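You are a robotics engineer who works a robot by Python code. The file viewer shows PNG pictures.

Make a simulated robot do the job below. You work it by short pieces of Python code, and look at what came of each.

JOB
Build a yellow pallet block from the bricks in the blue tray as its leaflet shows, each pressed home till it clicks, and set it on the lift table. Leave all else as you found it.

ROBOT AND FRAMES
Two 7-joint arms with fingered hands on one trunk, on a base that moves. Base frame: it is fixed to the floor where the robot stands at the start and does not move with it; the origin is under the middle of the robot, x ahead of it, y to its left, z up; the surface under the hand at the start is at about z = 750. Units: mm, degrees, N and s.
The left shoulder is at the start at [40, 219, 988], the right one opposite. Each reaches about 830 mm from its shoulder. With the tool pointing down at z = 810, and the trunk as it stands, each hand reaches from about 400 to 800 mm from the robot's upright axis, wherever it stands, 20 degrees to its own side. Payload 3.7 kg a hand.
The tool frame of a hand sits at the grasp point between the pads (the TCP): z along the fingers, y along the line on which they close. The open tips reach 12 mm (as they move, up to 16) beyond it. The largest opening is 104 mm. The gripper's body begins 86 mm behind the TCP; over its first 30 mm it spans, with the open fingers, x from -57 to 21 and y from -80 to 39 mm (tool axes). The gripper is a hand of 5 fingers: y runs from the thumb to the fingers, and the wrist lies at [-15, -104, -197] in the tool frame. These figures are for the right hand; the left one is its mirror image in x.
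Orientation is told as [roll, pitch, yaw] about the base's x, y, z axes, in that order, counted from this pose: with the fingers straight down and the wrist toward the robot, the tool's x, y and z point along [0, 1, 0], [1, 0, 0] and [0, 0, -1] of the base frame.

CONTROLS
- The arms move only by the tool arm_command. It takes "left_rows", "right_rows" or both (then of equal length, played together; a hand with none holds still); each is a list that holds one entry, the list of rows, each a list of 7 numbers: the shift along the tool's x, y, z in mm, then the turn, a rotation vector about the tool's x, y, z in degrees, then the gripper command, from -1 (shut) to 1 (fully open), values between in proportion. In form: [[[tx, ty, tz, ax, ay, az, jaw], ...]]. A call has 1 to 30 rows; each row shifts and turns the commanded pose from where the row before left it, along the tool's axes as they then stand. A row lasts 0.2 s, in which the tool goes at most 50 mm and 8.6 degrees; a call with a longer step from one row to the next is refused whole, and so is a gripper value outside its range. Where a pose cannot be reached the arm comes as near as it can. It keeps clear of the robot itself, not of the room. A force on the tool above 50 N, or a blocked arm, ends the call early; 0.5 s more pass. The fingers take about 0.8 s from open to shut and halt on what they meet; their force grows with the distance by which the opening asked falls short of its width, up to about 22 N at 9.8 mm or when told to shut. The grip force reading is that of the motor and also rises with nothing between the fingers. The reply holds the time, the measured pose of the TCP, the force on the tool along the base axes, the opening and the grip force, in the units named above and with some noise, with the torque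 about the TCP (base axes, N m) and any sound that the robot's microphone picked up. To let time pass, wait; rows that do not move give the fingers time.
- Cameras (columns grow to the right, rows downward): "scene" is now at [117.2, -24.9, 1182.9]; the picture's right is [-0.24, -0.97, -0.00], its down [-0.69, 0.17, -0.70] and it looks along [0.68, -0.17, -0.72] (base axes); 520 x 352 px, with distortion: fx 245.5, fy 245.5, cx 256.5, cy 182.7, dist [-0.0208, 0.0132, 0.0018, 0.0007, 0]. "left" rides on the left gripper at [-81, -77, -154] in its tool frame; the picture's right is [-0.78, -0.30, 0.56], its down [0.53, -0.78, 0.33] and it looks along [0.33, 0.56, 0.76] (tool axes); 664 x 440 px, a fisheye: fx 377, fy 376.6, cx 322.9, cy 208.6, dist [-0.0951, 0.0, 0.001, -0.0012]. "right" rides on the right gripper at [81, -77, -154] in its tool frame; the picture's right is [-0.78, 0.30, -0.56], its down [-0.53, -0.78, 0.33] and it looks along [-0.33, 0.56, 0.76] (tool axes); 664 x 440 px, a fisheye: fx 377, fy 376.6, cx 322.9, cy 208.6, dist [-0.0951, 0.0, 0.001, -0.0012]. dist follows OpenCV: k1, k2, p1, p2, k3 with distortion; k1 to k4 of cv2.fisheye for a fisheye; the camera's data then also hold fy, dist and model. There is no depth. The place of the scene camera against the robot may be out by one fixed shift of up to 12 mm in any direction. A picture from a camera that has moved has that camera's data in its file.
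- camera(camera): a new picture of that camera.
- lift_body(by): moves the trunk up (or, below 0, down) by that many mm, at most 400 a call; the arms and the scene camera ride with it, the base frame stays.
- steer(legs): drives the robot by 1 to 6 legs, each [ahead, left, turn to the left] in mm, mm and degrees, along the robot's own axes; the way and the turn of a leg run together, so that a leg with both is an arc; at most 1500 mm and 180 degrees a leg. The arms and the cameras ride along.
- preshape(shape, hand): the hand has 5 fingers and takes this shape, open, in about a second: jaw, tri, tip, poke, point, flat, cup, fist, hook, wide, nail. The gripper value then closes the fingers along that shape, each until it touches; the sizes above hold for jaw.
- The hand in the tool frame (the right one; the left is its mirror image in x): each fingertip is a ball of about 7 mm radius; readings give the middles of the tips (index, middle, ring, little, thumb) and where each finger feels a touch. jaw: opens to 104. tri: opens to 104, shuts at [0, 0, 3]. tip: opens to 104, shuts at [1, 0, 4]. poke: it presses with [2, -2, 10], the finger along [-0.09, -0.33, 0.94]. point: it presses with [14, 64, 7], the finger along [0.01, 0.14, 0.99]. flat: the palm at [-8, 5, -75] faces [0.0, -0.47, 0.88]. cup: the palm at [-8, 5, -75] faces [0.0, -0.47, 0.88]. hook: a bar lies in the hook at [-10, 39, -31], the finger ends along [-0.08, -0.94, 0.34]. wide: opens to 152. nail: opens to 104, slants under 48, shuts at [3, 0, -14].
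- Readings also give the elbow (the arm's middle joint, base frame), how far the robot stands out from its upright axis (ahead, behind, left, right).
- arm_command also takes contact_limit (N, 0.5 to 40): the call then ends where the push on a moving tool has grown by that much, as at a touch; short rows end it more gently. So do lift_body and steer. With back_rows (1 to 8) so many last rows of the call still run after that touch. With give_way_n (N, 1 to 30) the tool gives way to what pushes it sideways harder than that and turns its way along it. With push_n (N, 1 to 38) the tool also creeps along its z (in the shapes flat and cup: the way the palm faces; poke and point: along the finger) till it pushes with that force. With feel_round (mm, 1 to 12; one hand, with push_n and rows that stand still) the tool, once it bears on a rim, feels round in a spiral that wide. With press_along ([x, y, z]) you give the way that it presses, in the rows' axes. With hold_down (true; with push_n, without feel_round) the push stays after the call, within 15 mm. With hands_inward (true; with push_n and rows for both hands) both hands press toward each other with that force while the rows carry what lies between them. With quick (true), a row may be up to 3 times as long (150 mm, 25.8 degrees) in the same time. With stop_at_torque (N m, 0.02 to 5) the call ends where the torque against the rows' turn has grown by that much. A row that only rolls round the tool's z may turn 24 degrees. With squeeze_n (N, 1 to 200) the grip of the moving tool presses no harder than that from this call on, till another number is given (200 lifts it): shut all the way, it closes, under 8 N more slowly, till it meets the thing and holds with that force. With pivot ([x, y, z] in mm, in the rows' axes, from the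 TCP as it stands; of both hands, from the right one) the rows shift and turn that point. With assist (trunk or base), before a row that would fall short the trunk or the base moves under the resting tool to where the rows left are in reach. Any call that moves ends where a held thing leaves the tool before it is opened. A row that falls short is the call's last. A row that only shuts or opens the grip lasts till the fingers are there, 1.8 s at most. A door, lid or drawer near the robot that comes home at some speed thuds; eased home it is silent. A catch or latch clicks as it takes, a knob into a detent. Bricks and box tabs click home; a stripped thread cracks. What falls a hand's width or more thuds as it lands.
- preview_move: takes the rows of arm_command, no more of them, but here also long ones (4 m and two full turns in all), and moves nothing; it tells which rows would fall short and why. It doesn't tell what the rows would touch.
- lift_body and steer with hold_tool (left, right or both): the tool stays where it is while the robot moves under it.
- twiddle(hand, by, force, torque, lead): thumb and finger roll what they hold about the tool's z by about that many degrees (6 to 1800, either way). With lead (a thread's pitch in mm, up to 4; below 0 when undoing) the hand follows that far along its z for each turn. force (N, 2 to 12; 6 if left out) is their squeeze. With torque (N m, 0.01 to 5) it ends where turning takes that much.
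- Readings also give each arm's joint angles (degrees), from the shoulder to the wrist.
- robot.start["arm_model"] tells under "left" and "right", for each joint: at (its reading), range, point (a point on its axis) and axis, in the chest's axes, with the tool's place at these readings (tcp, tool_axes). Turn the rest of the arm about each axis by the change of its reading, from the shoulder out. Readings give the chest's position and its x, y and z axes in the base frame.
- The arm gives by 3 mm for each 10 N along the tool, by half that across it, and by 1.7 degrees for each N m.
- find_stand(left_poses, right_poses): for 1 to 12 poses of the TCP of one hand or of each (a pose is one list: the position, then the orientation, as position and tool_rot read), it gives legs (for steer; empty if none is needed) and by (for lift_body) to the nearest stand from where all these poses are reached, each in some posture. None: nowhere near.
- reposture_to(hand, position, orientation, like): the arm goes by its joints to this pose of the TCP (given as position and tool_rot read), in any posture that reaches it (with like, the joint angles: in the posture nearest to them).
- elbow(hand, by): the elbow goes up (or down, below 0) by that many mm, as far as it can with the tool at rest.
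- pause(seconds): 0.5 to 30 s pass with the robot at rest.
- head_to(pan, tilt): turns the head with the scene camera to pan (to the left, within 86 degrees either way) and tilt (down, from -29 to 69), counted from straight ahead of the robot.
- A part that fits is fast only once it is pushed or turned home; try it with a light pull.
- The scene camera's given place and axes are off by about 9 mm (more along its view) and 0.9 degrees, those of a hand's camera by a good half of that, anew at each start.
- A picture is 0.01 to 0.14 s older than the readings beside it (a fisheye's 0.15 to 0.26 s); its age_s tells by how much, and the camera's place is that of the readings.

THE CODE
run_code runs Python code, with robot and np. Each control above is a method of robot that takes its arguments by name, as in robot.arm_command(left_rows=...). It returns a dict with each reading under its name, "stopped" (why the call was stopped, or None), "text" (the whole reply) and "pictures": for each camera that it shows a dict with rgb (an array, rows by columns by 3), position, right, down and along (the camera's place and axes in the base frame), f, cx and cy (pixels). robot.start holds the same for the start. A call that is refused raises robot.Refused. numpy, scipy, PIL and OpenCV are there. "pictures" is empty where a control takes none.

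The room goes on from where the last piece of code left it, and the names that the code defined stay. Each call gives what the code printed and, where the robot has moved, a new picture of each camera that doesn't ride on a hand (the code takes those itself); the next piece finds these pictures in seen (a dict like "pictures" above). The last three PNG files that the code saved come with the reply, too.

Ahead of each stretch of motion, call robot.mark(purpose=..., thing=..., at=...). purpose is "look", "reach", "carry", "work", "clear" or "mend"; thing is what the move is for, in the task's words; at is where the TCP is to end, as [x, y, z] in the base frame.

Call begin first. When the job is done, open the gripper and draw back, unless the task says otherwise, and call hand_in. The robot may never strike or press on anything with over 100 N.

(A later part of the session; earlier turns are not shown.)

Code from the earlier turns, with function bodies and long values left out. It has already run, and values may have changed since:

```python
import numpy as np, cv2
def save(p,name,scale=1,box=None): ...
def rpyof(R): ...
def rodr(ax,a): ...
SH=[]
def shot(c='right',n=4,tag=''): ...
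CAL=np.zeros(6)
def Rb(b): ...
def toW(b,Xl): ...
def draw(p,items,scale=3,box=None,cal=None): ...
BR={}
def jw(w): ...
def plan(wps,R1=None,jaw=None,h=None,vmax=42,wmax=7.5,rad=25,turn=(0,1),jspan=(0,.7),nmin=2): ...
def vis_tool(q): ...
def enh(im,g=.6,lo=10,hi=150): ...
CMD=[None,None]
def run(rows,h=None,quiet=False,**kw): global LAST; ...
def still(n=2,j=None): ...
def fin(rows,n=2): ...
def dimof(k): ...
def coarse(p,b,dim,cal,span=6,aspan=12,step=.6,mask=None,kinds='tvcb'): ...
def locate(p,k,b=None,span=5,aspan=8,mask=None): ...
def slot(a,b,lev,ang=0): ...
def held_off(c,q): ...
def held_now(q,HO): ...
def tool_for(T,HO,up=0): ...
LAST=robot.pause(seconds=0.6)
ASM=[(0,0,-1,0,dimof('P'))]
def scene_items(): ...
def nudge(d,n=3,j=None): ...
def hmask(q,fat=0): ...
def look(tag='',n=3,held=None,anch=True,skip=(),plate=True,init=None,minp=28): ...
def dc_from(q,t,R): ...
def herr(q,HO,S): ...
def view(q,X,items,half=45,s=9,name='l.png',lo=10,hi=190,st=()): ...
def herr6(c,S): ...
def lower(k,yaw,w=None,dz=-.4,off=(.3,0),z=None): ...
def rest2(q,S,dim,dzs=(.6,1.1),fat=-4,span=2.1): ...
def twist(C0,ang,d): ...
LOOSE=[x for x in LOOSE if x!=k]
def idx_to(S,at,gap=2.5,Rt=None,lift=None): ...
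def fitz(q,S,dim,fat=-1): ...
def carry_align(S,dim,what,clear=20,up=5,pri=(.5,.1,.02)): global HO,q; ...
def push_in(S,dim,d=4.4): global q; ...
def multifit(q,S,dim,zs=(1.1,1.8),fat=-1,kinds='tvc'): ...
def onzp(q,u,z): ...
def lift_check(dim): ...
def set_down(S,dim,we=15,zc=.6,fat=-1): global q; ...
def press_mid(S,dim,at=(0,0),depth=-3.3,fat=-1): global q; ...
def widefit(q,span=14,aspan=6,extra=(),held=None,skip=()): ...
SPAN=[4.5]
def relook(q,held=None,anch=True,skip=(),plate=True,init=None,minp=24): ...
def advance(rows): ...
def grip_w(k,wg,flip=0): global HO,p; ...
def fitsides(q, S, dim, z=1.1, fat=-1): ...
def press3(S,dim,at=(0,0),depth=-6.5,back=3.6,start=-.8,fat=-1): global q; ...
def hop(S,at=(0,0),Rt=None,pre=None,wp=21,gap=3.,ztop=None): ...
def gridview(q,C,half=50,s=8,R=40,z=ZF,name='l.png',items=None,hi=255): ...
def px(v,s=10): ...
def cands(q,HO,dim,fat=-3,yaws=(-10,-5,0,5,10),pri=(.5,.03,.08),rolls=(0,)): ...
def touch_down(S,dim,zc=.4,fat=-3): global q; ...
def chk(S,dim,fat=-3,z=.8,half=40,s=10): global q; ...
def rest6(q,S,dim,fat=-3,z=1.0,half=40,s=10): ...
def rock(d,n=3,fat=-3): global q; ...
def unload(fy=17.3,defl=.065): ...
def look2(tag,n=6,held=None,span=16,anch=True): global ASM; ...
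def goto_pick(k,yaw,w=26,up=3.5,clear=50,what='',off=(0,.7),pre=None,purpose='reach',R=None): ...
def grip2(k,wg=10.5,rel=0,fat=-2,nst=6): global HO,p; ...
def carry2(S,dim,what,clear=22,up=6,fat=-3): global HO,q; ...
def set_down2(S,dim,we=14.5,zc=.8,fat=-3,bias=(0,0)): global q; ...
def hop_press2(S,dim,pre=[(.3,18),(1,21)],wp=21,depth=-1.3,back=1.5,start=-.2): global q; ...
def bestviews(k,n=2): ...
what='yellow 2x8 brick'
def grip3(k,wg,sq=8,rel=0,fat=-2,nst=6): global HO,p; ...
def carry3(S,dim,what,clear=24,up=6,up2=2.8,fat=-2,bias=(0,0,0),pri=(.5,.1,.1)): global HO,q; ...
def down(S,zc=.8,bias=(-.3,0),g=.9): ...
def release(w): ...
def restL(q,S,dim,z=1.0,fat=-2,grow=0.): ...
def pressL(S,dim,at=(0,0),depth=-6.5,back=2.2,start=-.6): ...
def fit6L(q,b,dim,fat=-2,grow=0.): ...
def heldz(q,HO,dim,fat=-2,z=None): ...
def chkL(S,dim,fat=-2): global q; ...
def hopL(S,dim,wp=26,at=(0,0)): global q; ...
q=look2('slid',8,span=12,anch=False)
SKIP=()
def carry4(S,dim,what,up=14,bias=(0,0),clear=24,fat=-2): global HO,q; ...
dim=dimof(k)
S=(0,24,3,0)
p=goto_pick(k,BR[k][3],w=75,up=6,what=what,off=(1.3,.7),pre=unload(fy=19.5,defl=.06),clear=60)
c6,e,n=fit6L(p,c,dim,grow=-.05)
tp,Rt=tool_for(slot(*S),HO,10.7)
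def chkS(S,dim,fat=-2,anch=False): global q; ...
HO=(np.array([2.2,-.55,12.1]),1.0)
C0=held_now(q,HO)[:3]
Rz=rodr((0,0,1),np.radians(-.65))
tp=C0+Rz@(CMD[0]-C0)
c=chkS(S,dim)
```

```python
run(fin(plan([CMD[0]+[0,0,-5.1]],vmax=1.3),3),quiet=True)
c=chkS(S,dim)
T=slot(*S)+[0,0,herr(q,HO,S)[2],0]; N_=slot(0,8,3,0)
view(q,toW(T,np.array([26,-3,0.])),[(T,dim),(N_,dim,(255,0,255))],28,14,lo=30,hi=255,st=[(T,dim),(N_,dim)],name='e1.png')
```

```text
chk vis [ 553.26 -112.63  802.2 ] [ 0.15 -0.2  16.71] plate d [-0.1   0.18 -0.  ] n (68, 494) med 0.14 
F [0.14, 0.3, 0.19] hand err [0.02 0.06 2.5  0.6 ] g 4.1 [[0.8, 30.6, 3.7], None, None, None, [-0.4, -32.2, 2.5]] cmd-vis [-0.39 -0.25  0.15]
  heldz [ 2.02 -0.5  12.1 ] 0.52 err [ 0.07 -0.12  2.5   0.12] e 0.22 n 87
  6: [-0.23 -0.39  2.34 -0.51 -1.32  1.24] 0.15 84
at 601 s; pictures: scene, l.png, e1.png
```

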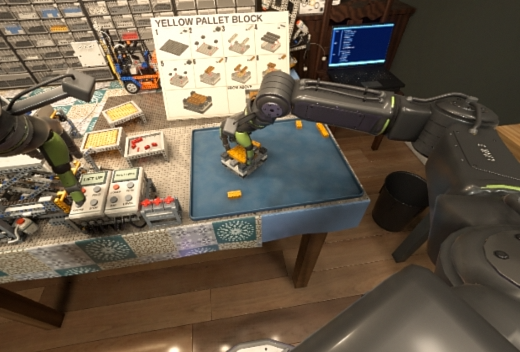

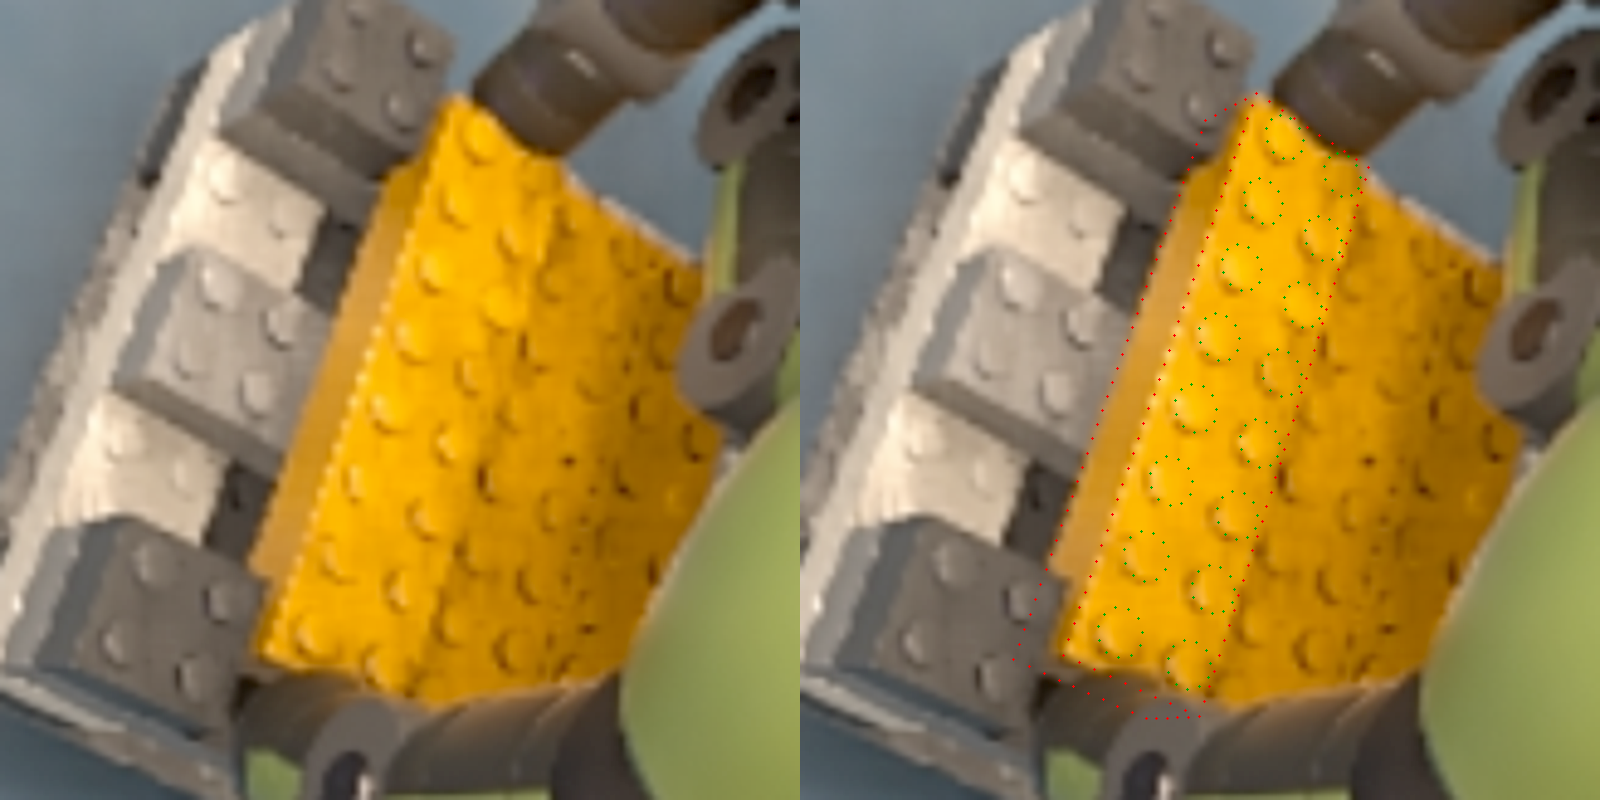

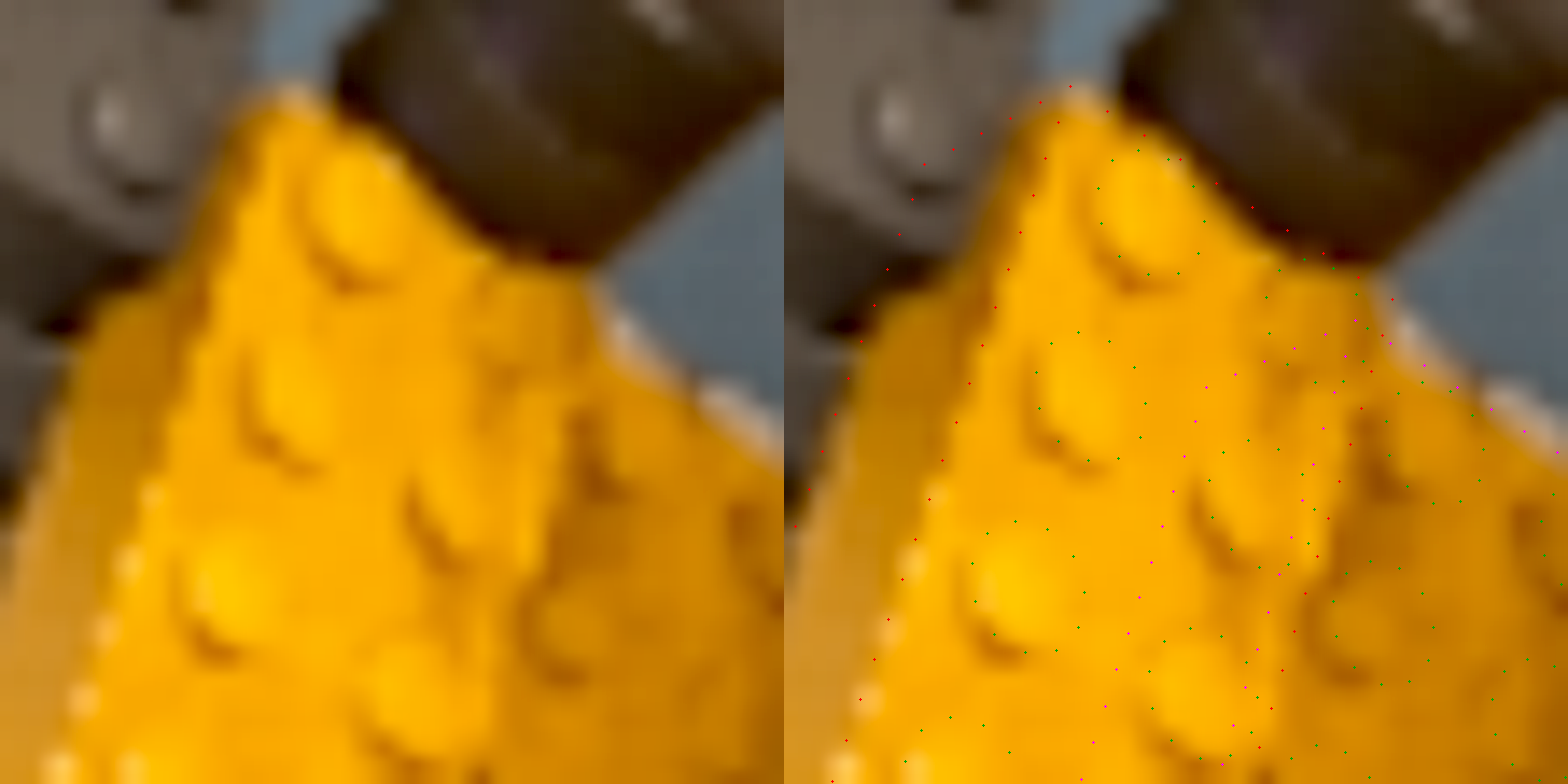

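```python
run([nudge(Rb(BR['P'])@[.25,0,-.6],0)[0],nudge([0,0,-.6],0)[0],nudge([0,0,-.6],0)[0]]+still(3),quiet=True); c=chkL(S,dim)
T=slot(*S)+[0,0,1.5,0]; N_=slot(0,8,3,0)
view(q,toW(T,np.array([26,-3,0.])),[(T,dim),(N_,dim,(255,0,255))],28,14,lo=30,hi=255,st=[(T,dim),(N_,dim)],name='e1.png')
```

```text
chk vis [ 553.66 -112.41  800.79] [ 0.13 -0.22 16.66] plate d [ 0.26  0.09 -0.17] n (66, 483) med 0.14 
F [-0.53, 0.48, 0.38] hand err [0.13 0.13 1.1  0.71] g 4.5 [[0.4, 31.4, 3.8], None, None, None, [0.1, -32.5, 3.0]] cmd-vis [-0.58 -0.34 -0.24]
  heldz [ 2.03 -0.45 12.1 ] 0.33 err [ 0.23 -0.04  1.1   0.05] e 0.25 n 77
  heldz [ 2.26 -0.64 11.5 ] 0.39 err [0.03 0.19 1.7  0.1 ] e 0.23 n 70
at 602 s; pictures: scene, l.png, e1.png
```

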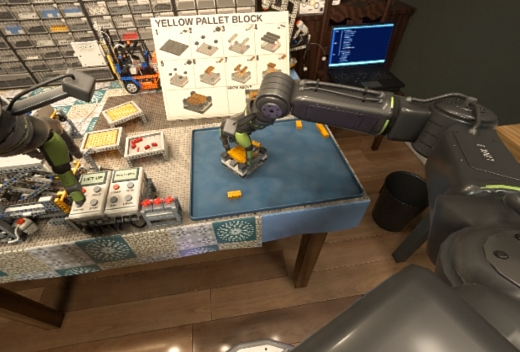

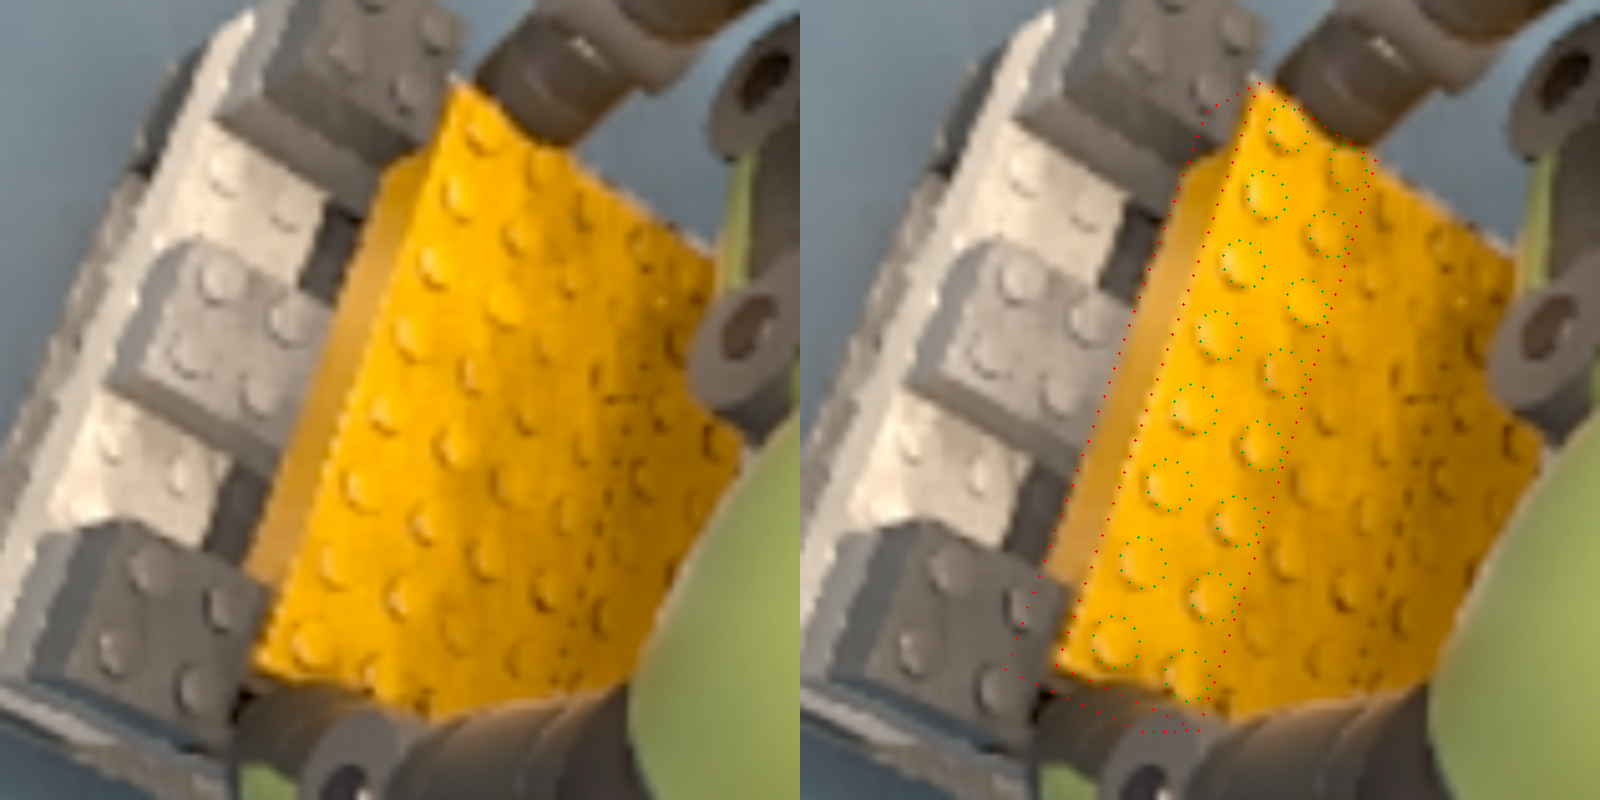

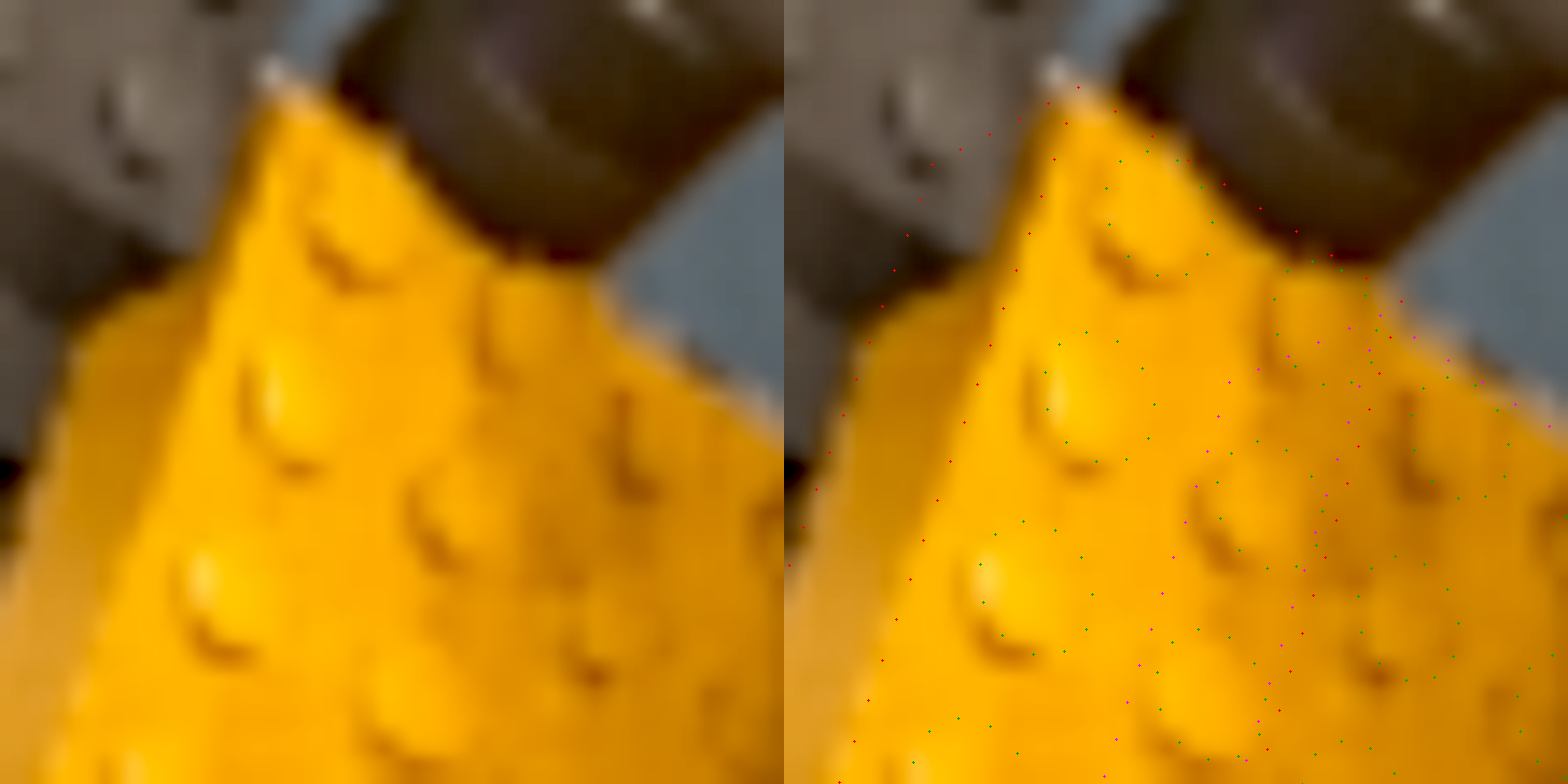

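```python
if release(72):
    e=hopL(S,dim)
    if abs(e[0])<.6 and abs(e[1]-.05)+abs(e[3])*.5<.6: ok=pressL(S,dim,at=(0,-.6))
```

```text
released [-0.4 42.6  4.5] [ -0.7 -43.5   2.9] None
t 606.1 p [532.9, -113.5, 813.3] [0.2, -0.3, 16.9] F [0.3, 0.2, 0.5] T [-0.01, 0.02, 0.06] w 24.1 g 0.0 idx [-0.2, 18.9, 4.2] th [0.3, -21.6, 2.5]   {'mean force': [0.18, -0.3, 0.1]}
hop vis [ 534.13 -118.26  814.01] [ 0.19 -0.08 16.63] plate d [-0.02  0.05  0.06] n (75, 492) med 0.15   vis-cmd [-0.04  0.37 -0.09] [ 0.2  -0.02  0.35]
  multi [-0.23  0.25  1.7   0.08] 0.14 80
idx [0.07 0.53 4.84] [-0.2 18.9  4.2]
t 608.4 p [532.7, -115.1, 806.7] [0.3, -2.5, 17.0] F [-0.7, -0.9, 26.7] T [0.23, -0.46, -0.05] w 24.4 g 0.1 idx [0.0, 18.2, 3.7] th [0.3, -21.6, 2.5]  ['heard: click'] {'mean force': [0.15, -0.89, 25.87], 'touch': [[2.2, 20.1, 11.6], None, None, None, None]}
click True
pressed vis [ 535.36 -118.08  808.18] [ 0.08 -2.24 16.71] plate d [0.3  0.05 0.15] n (63, 497) med 0.13 
  fitz z -0.06 tilt [-1.34 -0.45] e 0.22 79
  contact [ 1.81 -0.08  0.18]
at 608 s; pictures: scene, l.png
```

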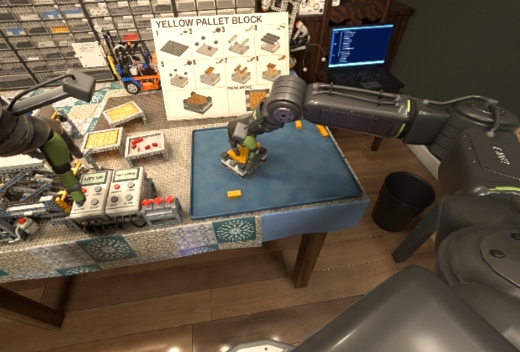

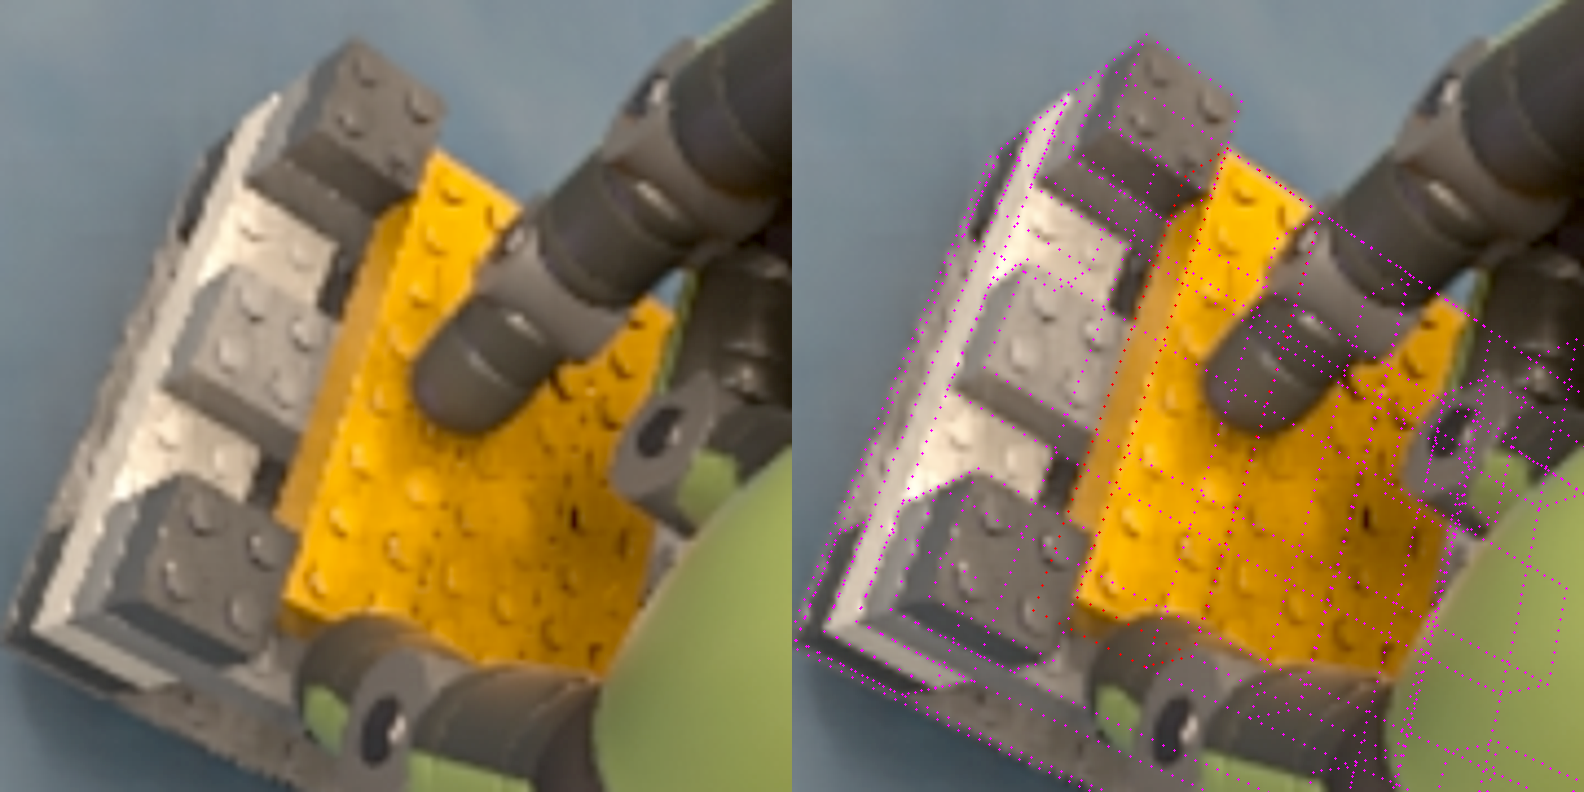

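```python
ASM.append((0,24,3,0,dim))
ims=[]
for k_,R_ in (('Yd',50),('yc',40)):
    v=bestviews(k_); print(k_,[(round(a),i,SH[i]['tag']) for a,i in v[:8]])
    if v: ims.append(gridview(SH[v[0][1]],BR[k_],100,4,R=R_,items=[(BR[k_],dimof(k_))]))
save(np.concatenate(ims,1),'l.png')
```

```text
Yd [(192, 197, 'at D5'), (271, 33, 'at D6'), (303, 142, 'tipped')]
yc [(266, 164, 'g'), (268, 163, 'at G3'), (284, 34, 'g'), (284, 33, 'at D6'), (334, 219, 'chk'), (334, 220, 'chk'), (335, 218, 'al'), (337, 225, 'chk')]
at 608 s; pictures: l.png
```

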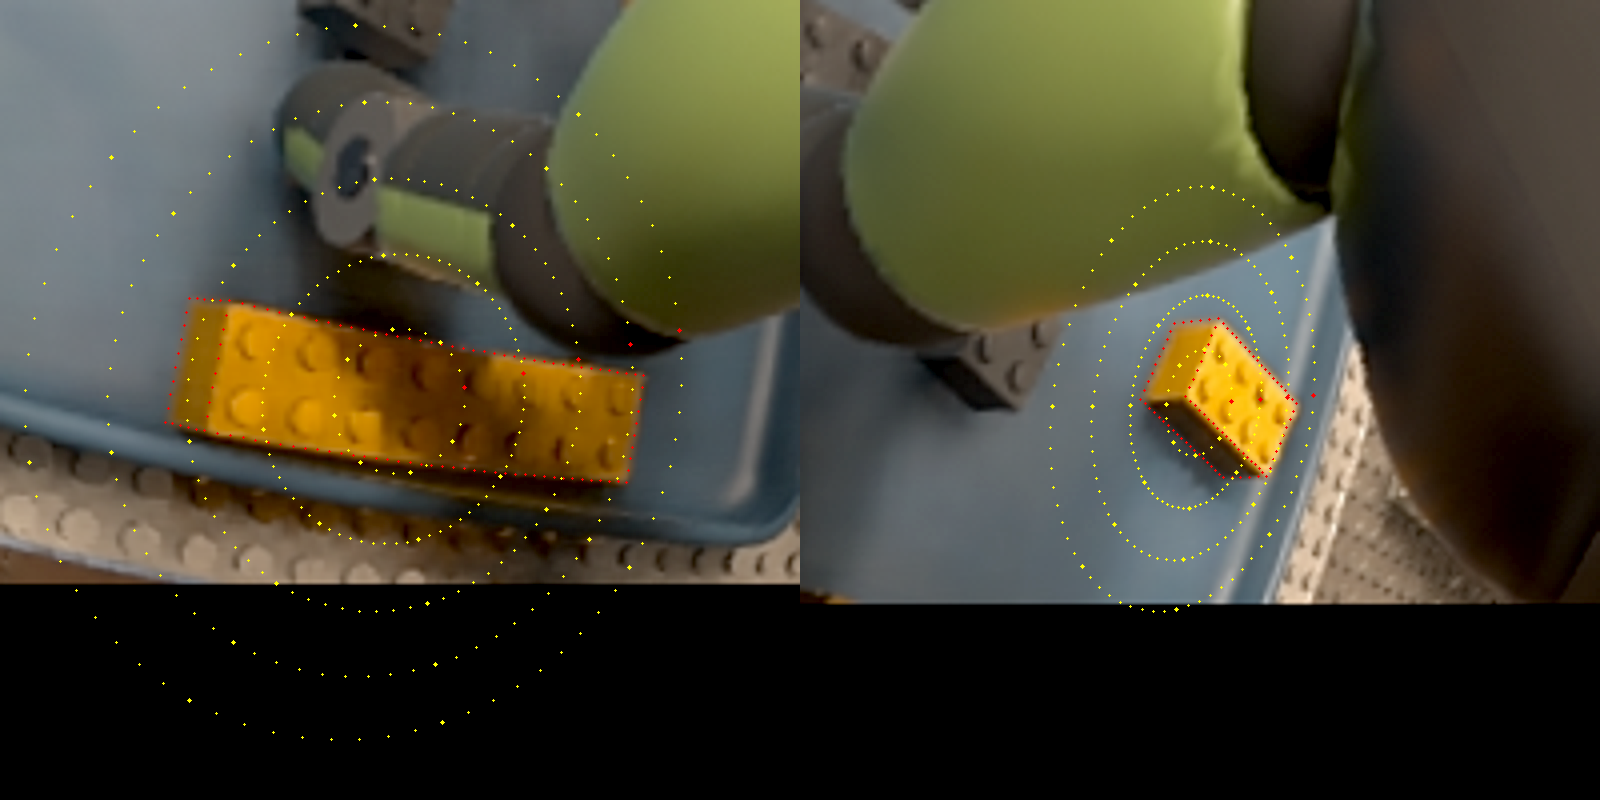

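```python
k='Yd'; dim=dimof(k); S=(0,-24,3,0)
p=goto_pick(k,BR[k][3],w=74,up=13,what=what,off=(-1.5,.7),pre=unload(fy=19.5,defl=.06),clear=60)
t,R=vis_tool(p); print(R.T@(BR[k][:3]-t), (t-CMD[0]).round(2))
save(enh(draw(p,scene_items()+[(BR['yb'],dimof('yb'),(0,255,0))],2.2,None,CAL+p['dc']),.7,10,255),'l.png')
```

```text
unload [  1.    2.7 -18.2]
 [0.05, 0.16, -0.06]
[wide d [0. 0. 0.] score 0.0] at Yd vis [ 554.32 -405.7   781.31] [ -0.29   0.06 -19.16] P [ 559.7 -133.4  755.6   17.2] (124, 0) med 0.13   vis-cmd [-0.87  1.38  0.61] [-0.26  0.15 -0.12]
Yd at [ 554.79 -408.21  755.6   -18.79] moved [-0.01  0.    0.26] score 12.5 err 0.10 n 112
[-2.08882385  1.29090814 25.71498839] [-0.35  0.55  0.24]
at 613 s; pictures: scene, l.png
```

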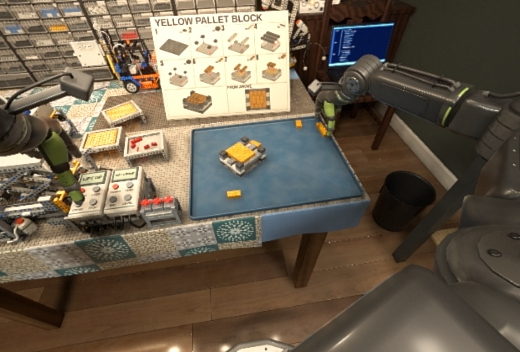

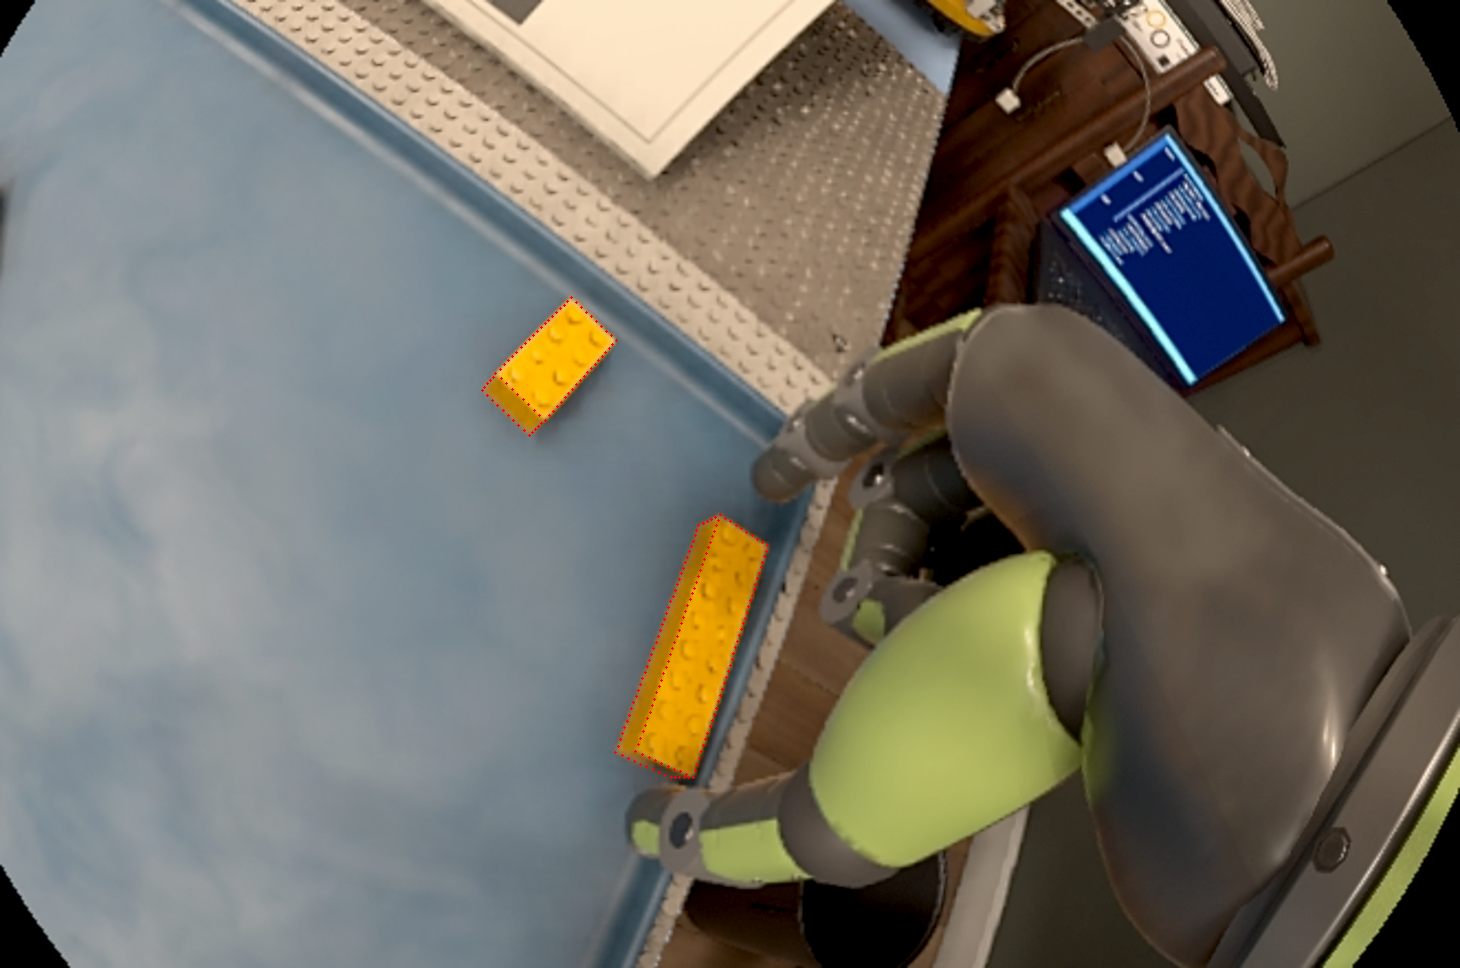

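```python
lower(k,BR[k][3],dz=-.45,off=(-.8,-.1)); print(LAST['right_mean force'],LAST.get('right_touch'))
def grip4(k,wg,sq=8,nst=5):
    global p,HO
    dim=dimof(k); run(still(nst,jw(wg)),squeeze_n=sq)
    if k in LOOSE: LOOSE.remove(k)
    p=shot(n=8,tag='g'); p['ft']=np.array(LAST['right_fingertips']); p['dc']=dc_from(p,CMD[0],CMD[1])
    b=BR[k].copy(); b[3]=rpyof(CMD[1])[2]
    c_,s=coarse(p,b,dim,CAL+p['dc'],2.7,4,.3,hmask(p,-2))
    c,e,n=fit6L(p,c_,dim,grow=-.05); HO=held_off(c,p); HO=(HO[0],HO[1]-90); print('grip',HO[0].round(2),round(HO[1],1),c[4:].round(1),round(e,2),n); return c,e,n
def grip4(k,wg,sq=8,nst=5):
    global p,HO
    dim=dimof(k); run(still(nst,jw(wg)),squeeze_n=sq)
    if k in LOOSE: LOOSE.remove(k)
    p=shot(n=8,tag='g'); p['ft']=np.array(LAST['right_fingertips']); p['dc']=dc_from(p,CMD[0],CMD[1])
    c_,s=coarse(p,BR[k],dim,CAL+p['dc'],2.7,4,.3,hmask(p,-2))
    c,e,n=fit6L(p,c_,dim,grow=-.05); HO=held_off(c,p); print('grip',HO[0].round(2),round(HO[1],1),c[4:].round(1),round(e,2),n)
    h=max(55,int(dim[0]*1.3)); view(p,c,[(c,dim)],h,396/h,hi=255,name='r.png'); return c,e,n
c,e,n=grip4(k,58)
robot.mark(purpose='carry',thing=what,at=[round(x) for x in tool_for(slot(*S),HO,0)[0]])
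if e<.25 and abs(HO[0][0]+1.2)<1.3 and abs(HO[0][2]-12.1)<.8 and abs(HO[1])<3 and lift_check(dim):
    c,h=carry4(S,dim,what,up=14.5)
```

```text
[0.04, 0.35, 0.06] None
t 617.3 p [554.2, -405.2, 766.1] [0.3, 0.0, -18.8] F [-0.4, -0.4, 0.6] T [-0.01, 0.04, -0.01] w 60.6 g 6.3 idx [0.1, 35.6, 4.0] th [0.3, -38.4, 3.0]   {'mean force': [-0.1, -0.23, 0.34], 'touch': [[0.0, 32.2, 3.1], None, None, None, [0.7, -31.4, 3.0]]}
grip [ 0.61 -0.27 11.81] 0.6 [-0.9 -0.4] 0.09 96
at 617 s; pictures: scene, r.png
```

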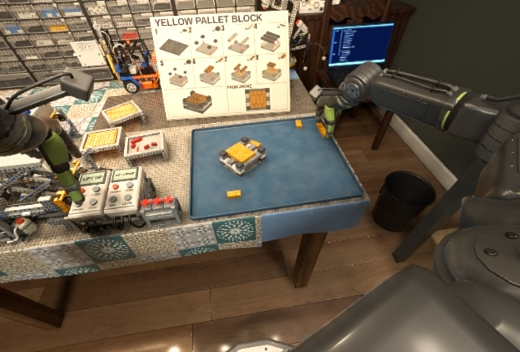

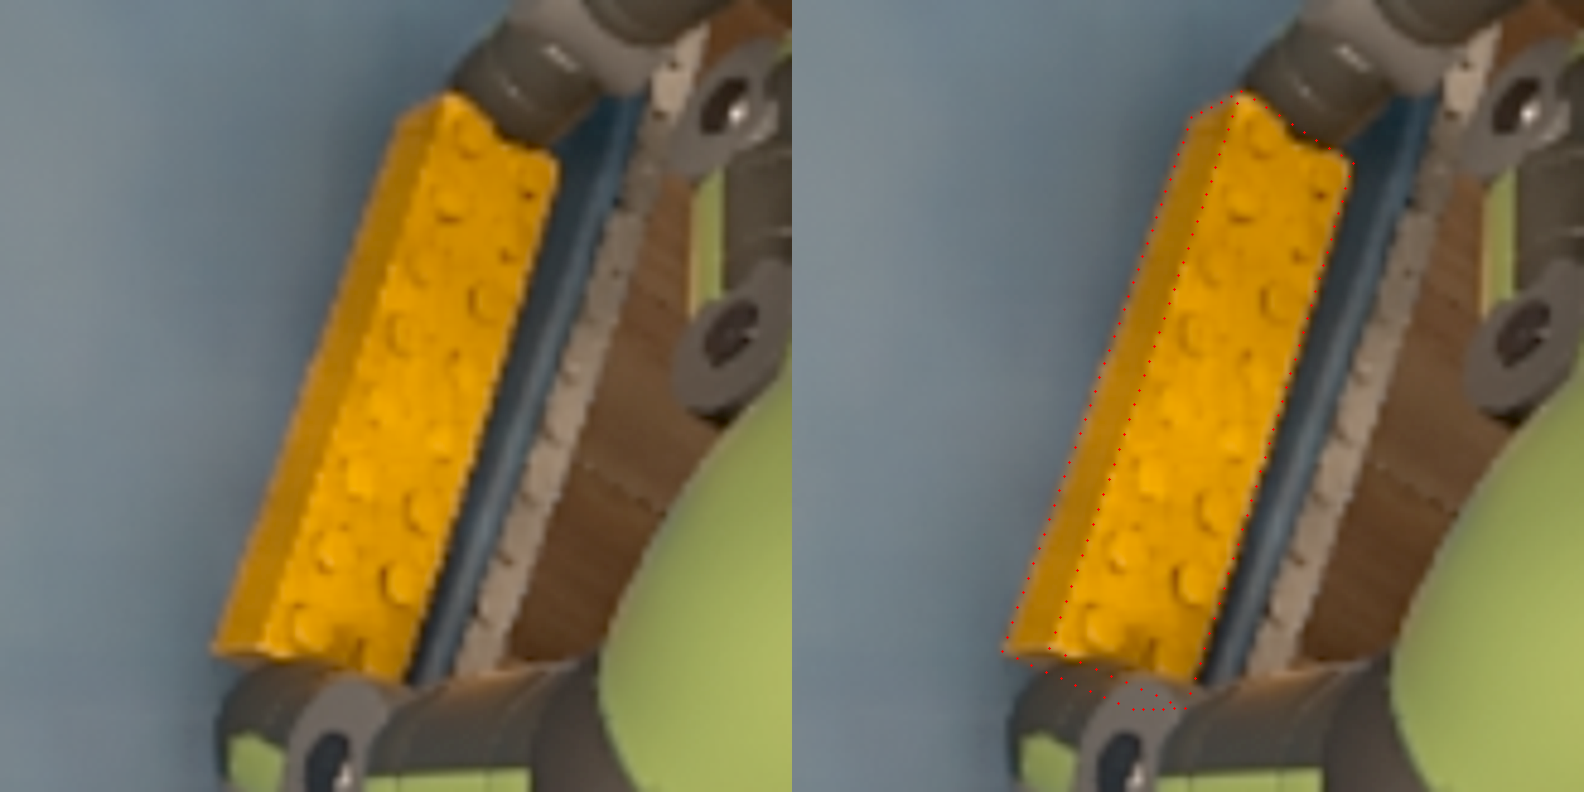

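```python
if lift_check(dim):
    c,h=carry4(S,dim,what,up=14.5)
```

```text
lift g 4.1 w 59.7 [[-0.9, 32.2, 3.1], None, None, None, [0.1, -32.6, 2.3]] None
t 622.0 p [566.6, -151.3, 811.2] [0.3, -0.1, 16.9] F [-0.8, -0.4, -0.6] T [-0.02, 0.02, 0.03] w 60.1 g 4.5 idx [0.5, 37.1, 4.5] th [0.3, -38.4, 3.0]   {'mean force': [-0.03, 0.28, -0.3], 'touch': [[-0.4, 32.1, 3.8], None, None, None, [-0.2, -31.8, 2.4]]}
[wide d [ 4.7  1.3 -1.8] score 6.6] hover vis [ 567.56 -157.14  813.64] [ 0.33 -0.03 16.6 ] P [ 564.5 -132.4  755.6   14.8] (99, 767) med 0.18   vis-cmd [ 0.33 -0.26 -0.27] [0.32 0.07 0.09]
hover vis [ 567.63 -157.24  813.72] [ 0.38  0.03 16.6 ] plate d [ 0.04 -0.02 -0.05] n (99, 771) med 0.19 
  heldz [ 0.5  -0.23 11.81] 0.36 err [-3.54 -0.23 14.32  2.25] e 0.17 n 95
  6: [ 0.67 -0.53 11.26] [-0.9  0.7]
at 622 s; pictures: scene, l.png
```

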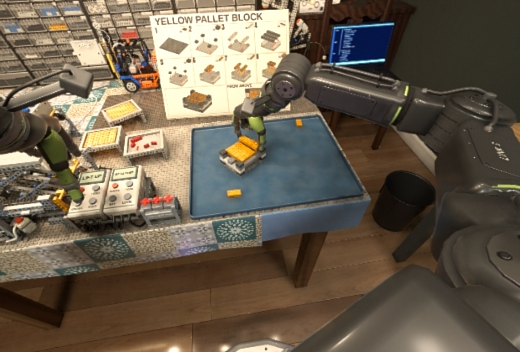

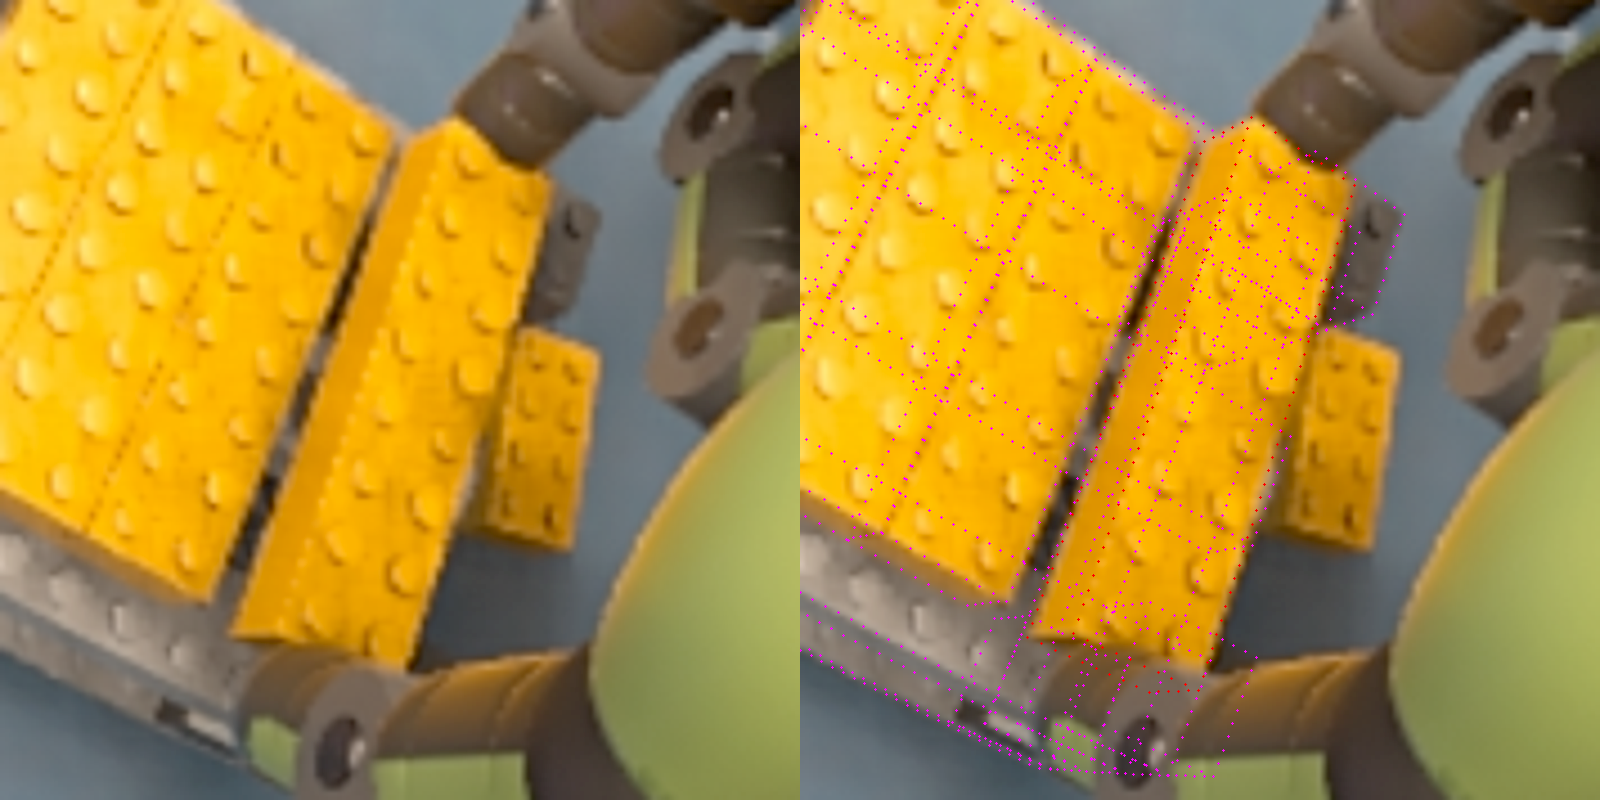

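```python
BR['yb']=locate(q,'yb',span=9,aspan=14,mask=hmask(q,0))
HO=(np.array([.52,-.25,11.8]),.45)
tp,Rt=tool_for(slot(*S),HO,10.9); c0=CMD[0].copy()
run(fin(plan([[tp[0],tp[1],c0[2]-1.5],tp],Rt,vmax=2,wmax=1,nmin=2,rad=.6,turn=(0,.6)),4),quiet=True)
c=chkS(S,dim)
```

```text
yb at [ 605.55 -194.53  755.6    25.53] moved [ 3.39 -4.45 -5.84] score 11.6 err 0.18 n 58
chk vis [ 570.83 -156.79  811.24] [ 0.19 -0.22 14.15] plate d [0.04 0.   0.08] n (101, 785) med 0.18 
F [-0.4, -0.16, 0.2] hand err [-0.36 -0.6  11.84 -0.19] g 4.4 [[0.5, 31.4, 4.3], None, None, None, [0.0, -32.1, 2.6]] cmd-vis [ 0.33  0.65 -0.94]
  heldz [ 0.53 -0.25 11.8 ] 0.26 err [-0.36 -0.59 11.84 -0.38] e 0.17 n 96
  6: [-0.33 -0.68 11.93 -0.28 -0.96 -0.15] 0.09 95
at 624 s; pictures: scene, l.png
```

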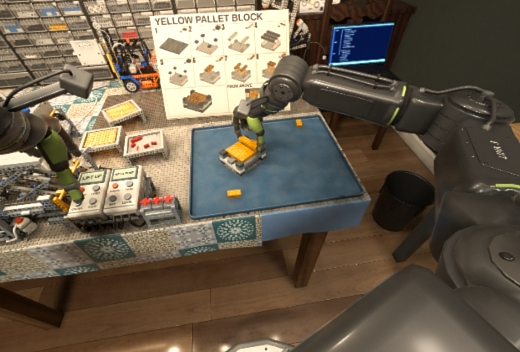

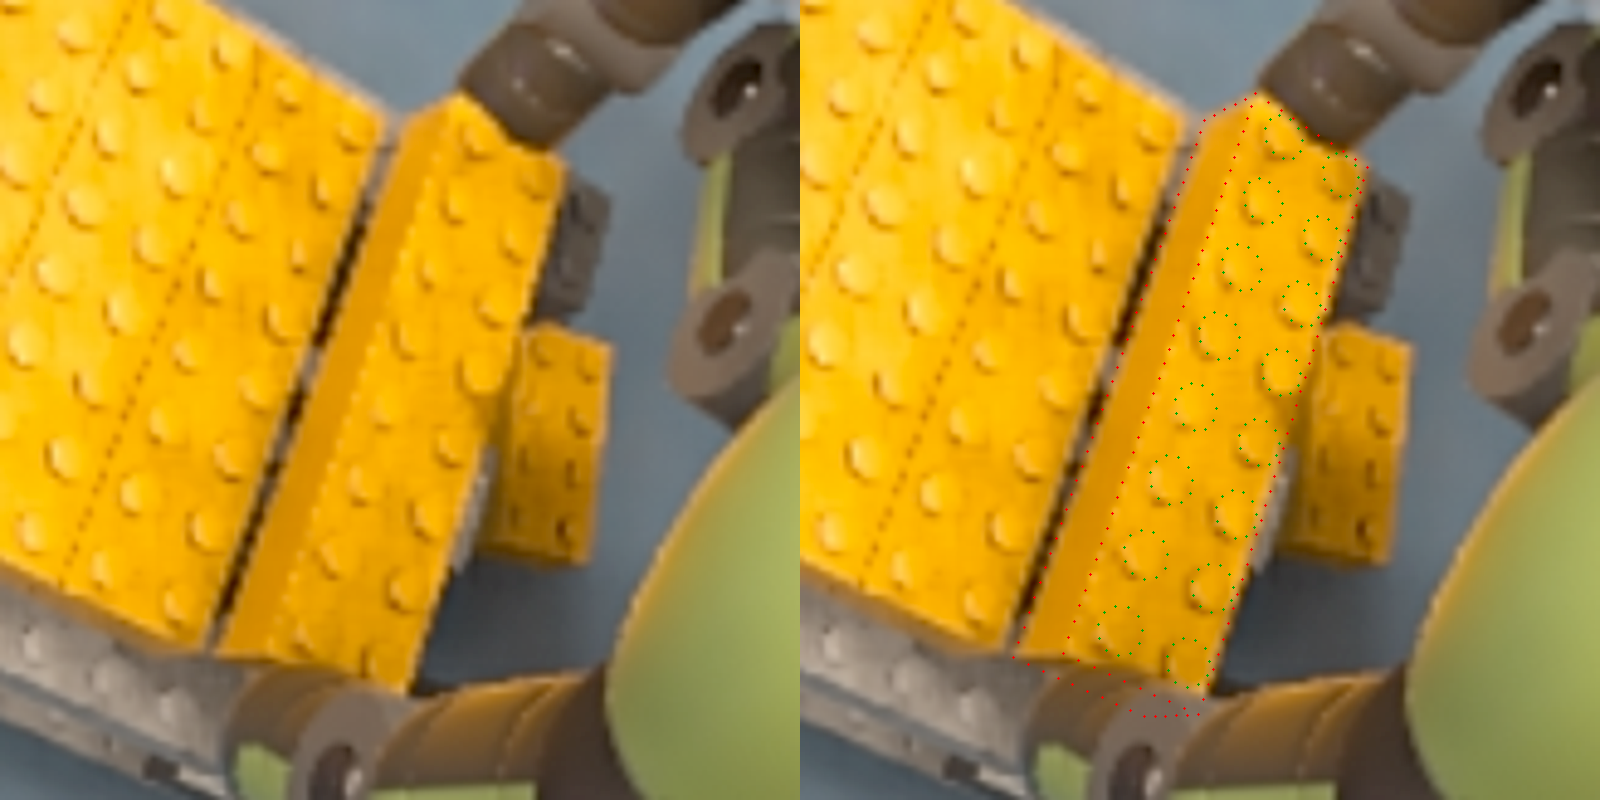

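```python
HO=(np.array([.52,-.25,11.8]),.3)
C0=held_now(q,HO)[:3]; Rz=rodr((0,0,1),np.radians(.3)); tp=C0+Rz@(CMD[0]-C0)+Rb(BR['P'])@[0,.2,0]
run(fin(plan([tp+[0,0,-.2],tp+[0,0,-3.2]],Rz@CMD[1],vmax=.9,wmax=1,rad=.1,turn=(0,.3)),3),quiet=True)
c=chkS(S,dim)
```

```text
chk vis [ 570.84 -157.11  808.09] [ 0.16 -0.14 14.15] plate d [-0.03  0.08  0.  ] n (97, 796) med 0.16 
F [0.12, 0.16, 0.98] hand err [-0.44 -1.    8.69 -0.35] g 4.2 [[0.1, 32.6, 3.8], None, None, None, [0.2, -31.4, 3.5]] cmd-vis [ 0.4   1.16 -0.99]
  heldz [ 1.18  0.33 11.8 ] 0.5 err [ 0.14 -0.35  8.69 -0.15] e 0.11 n 65
  6: [-3.69  3.11 15.98 -1.98 -0.89  3.14] 0.16 91
at 626 s; pictures: scene, l.png
```

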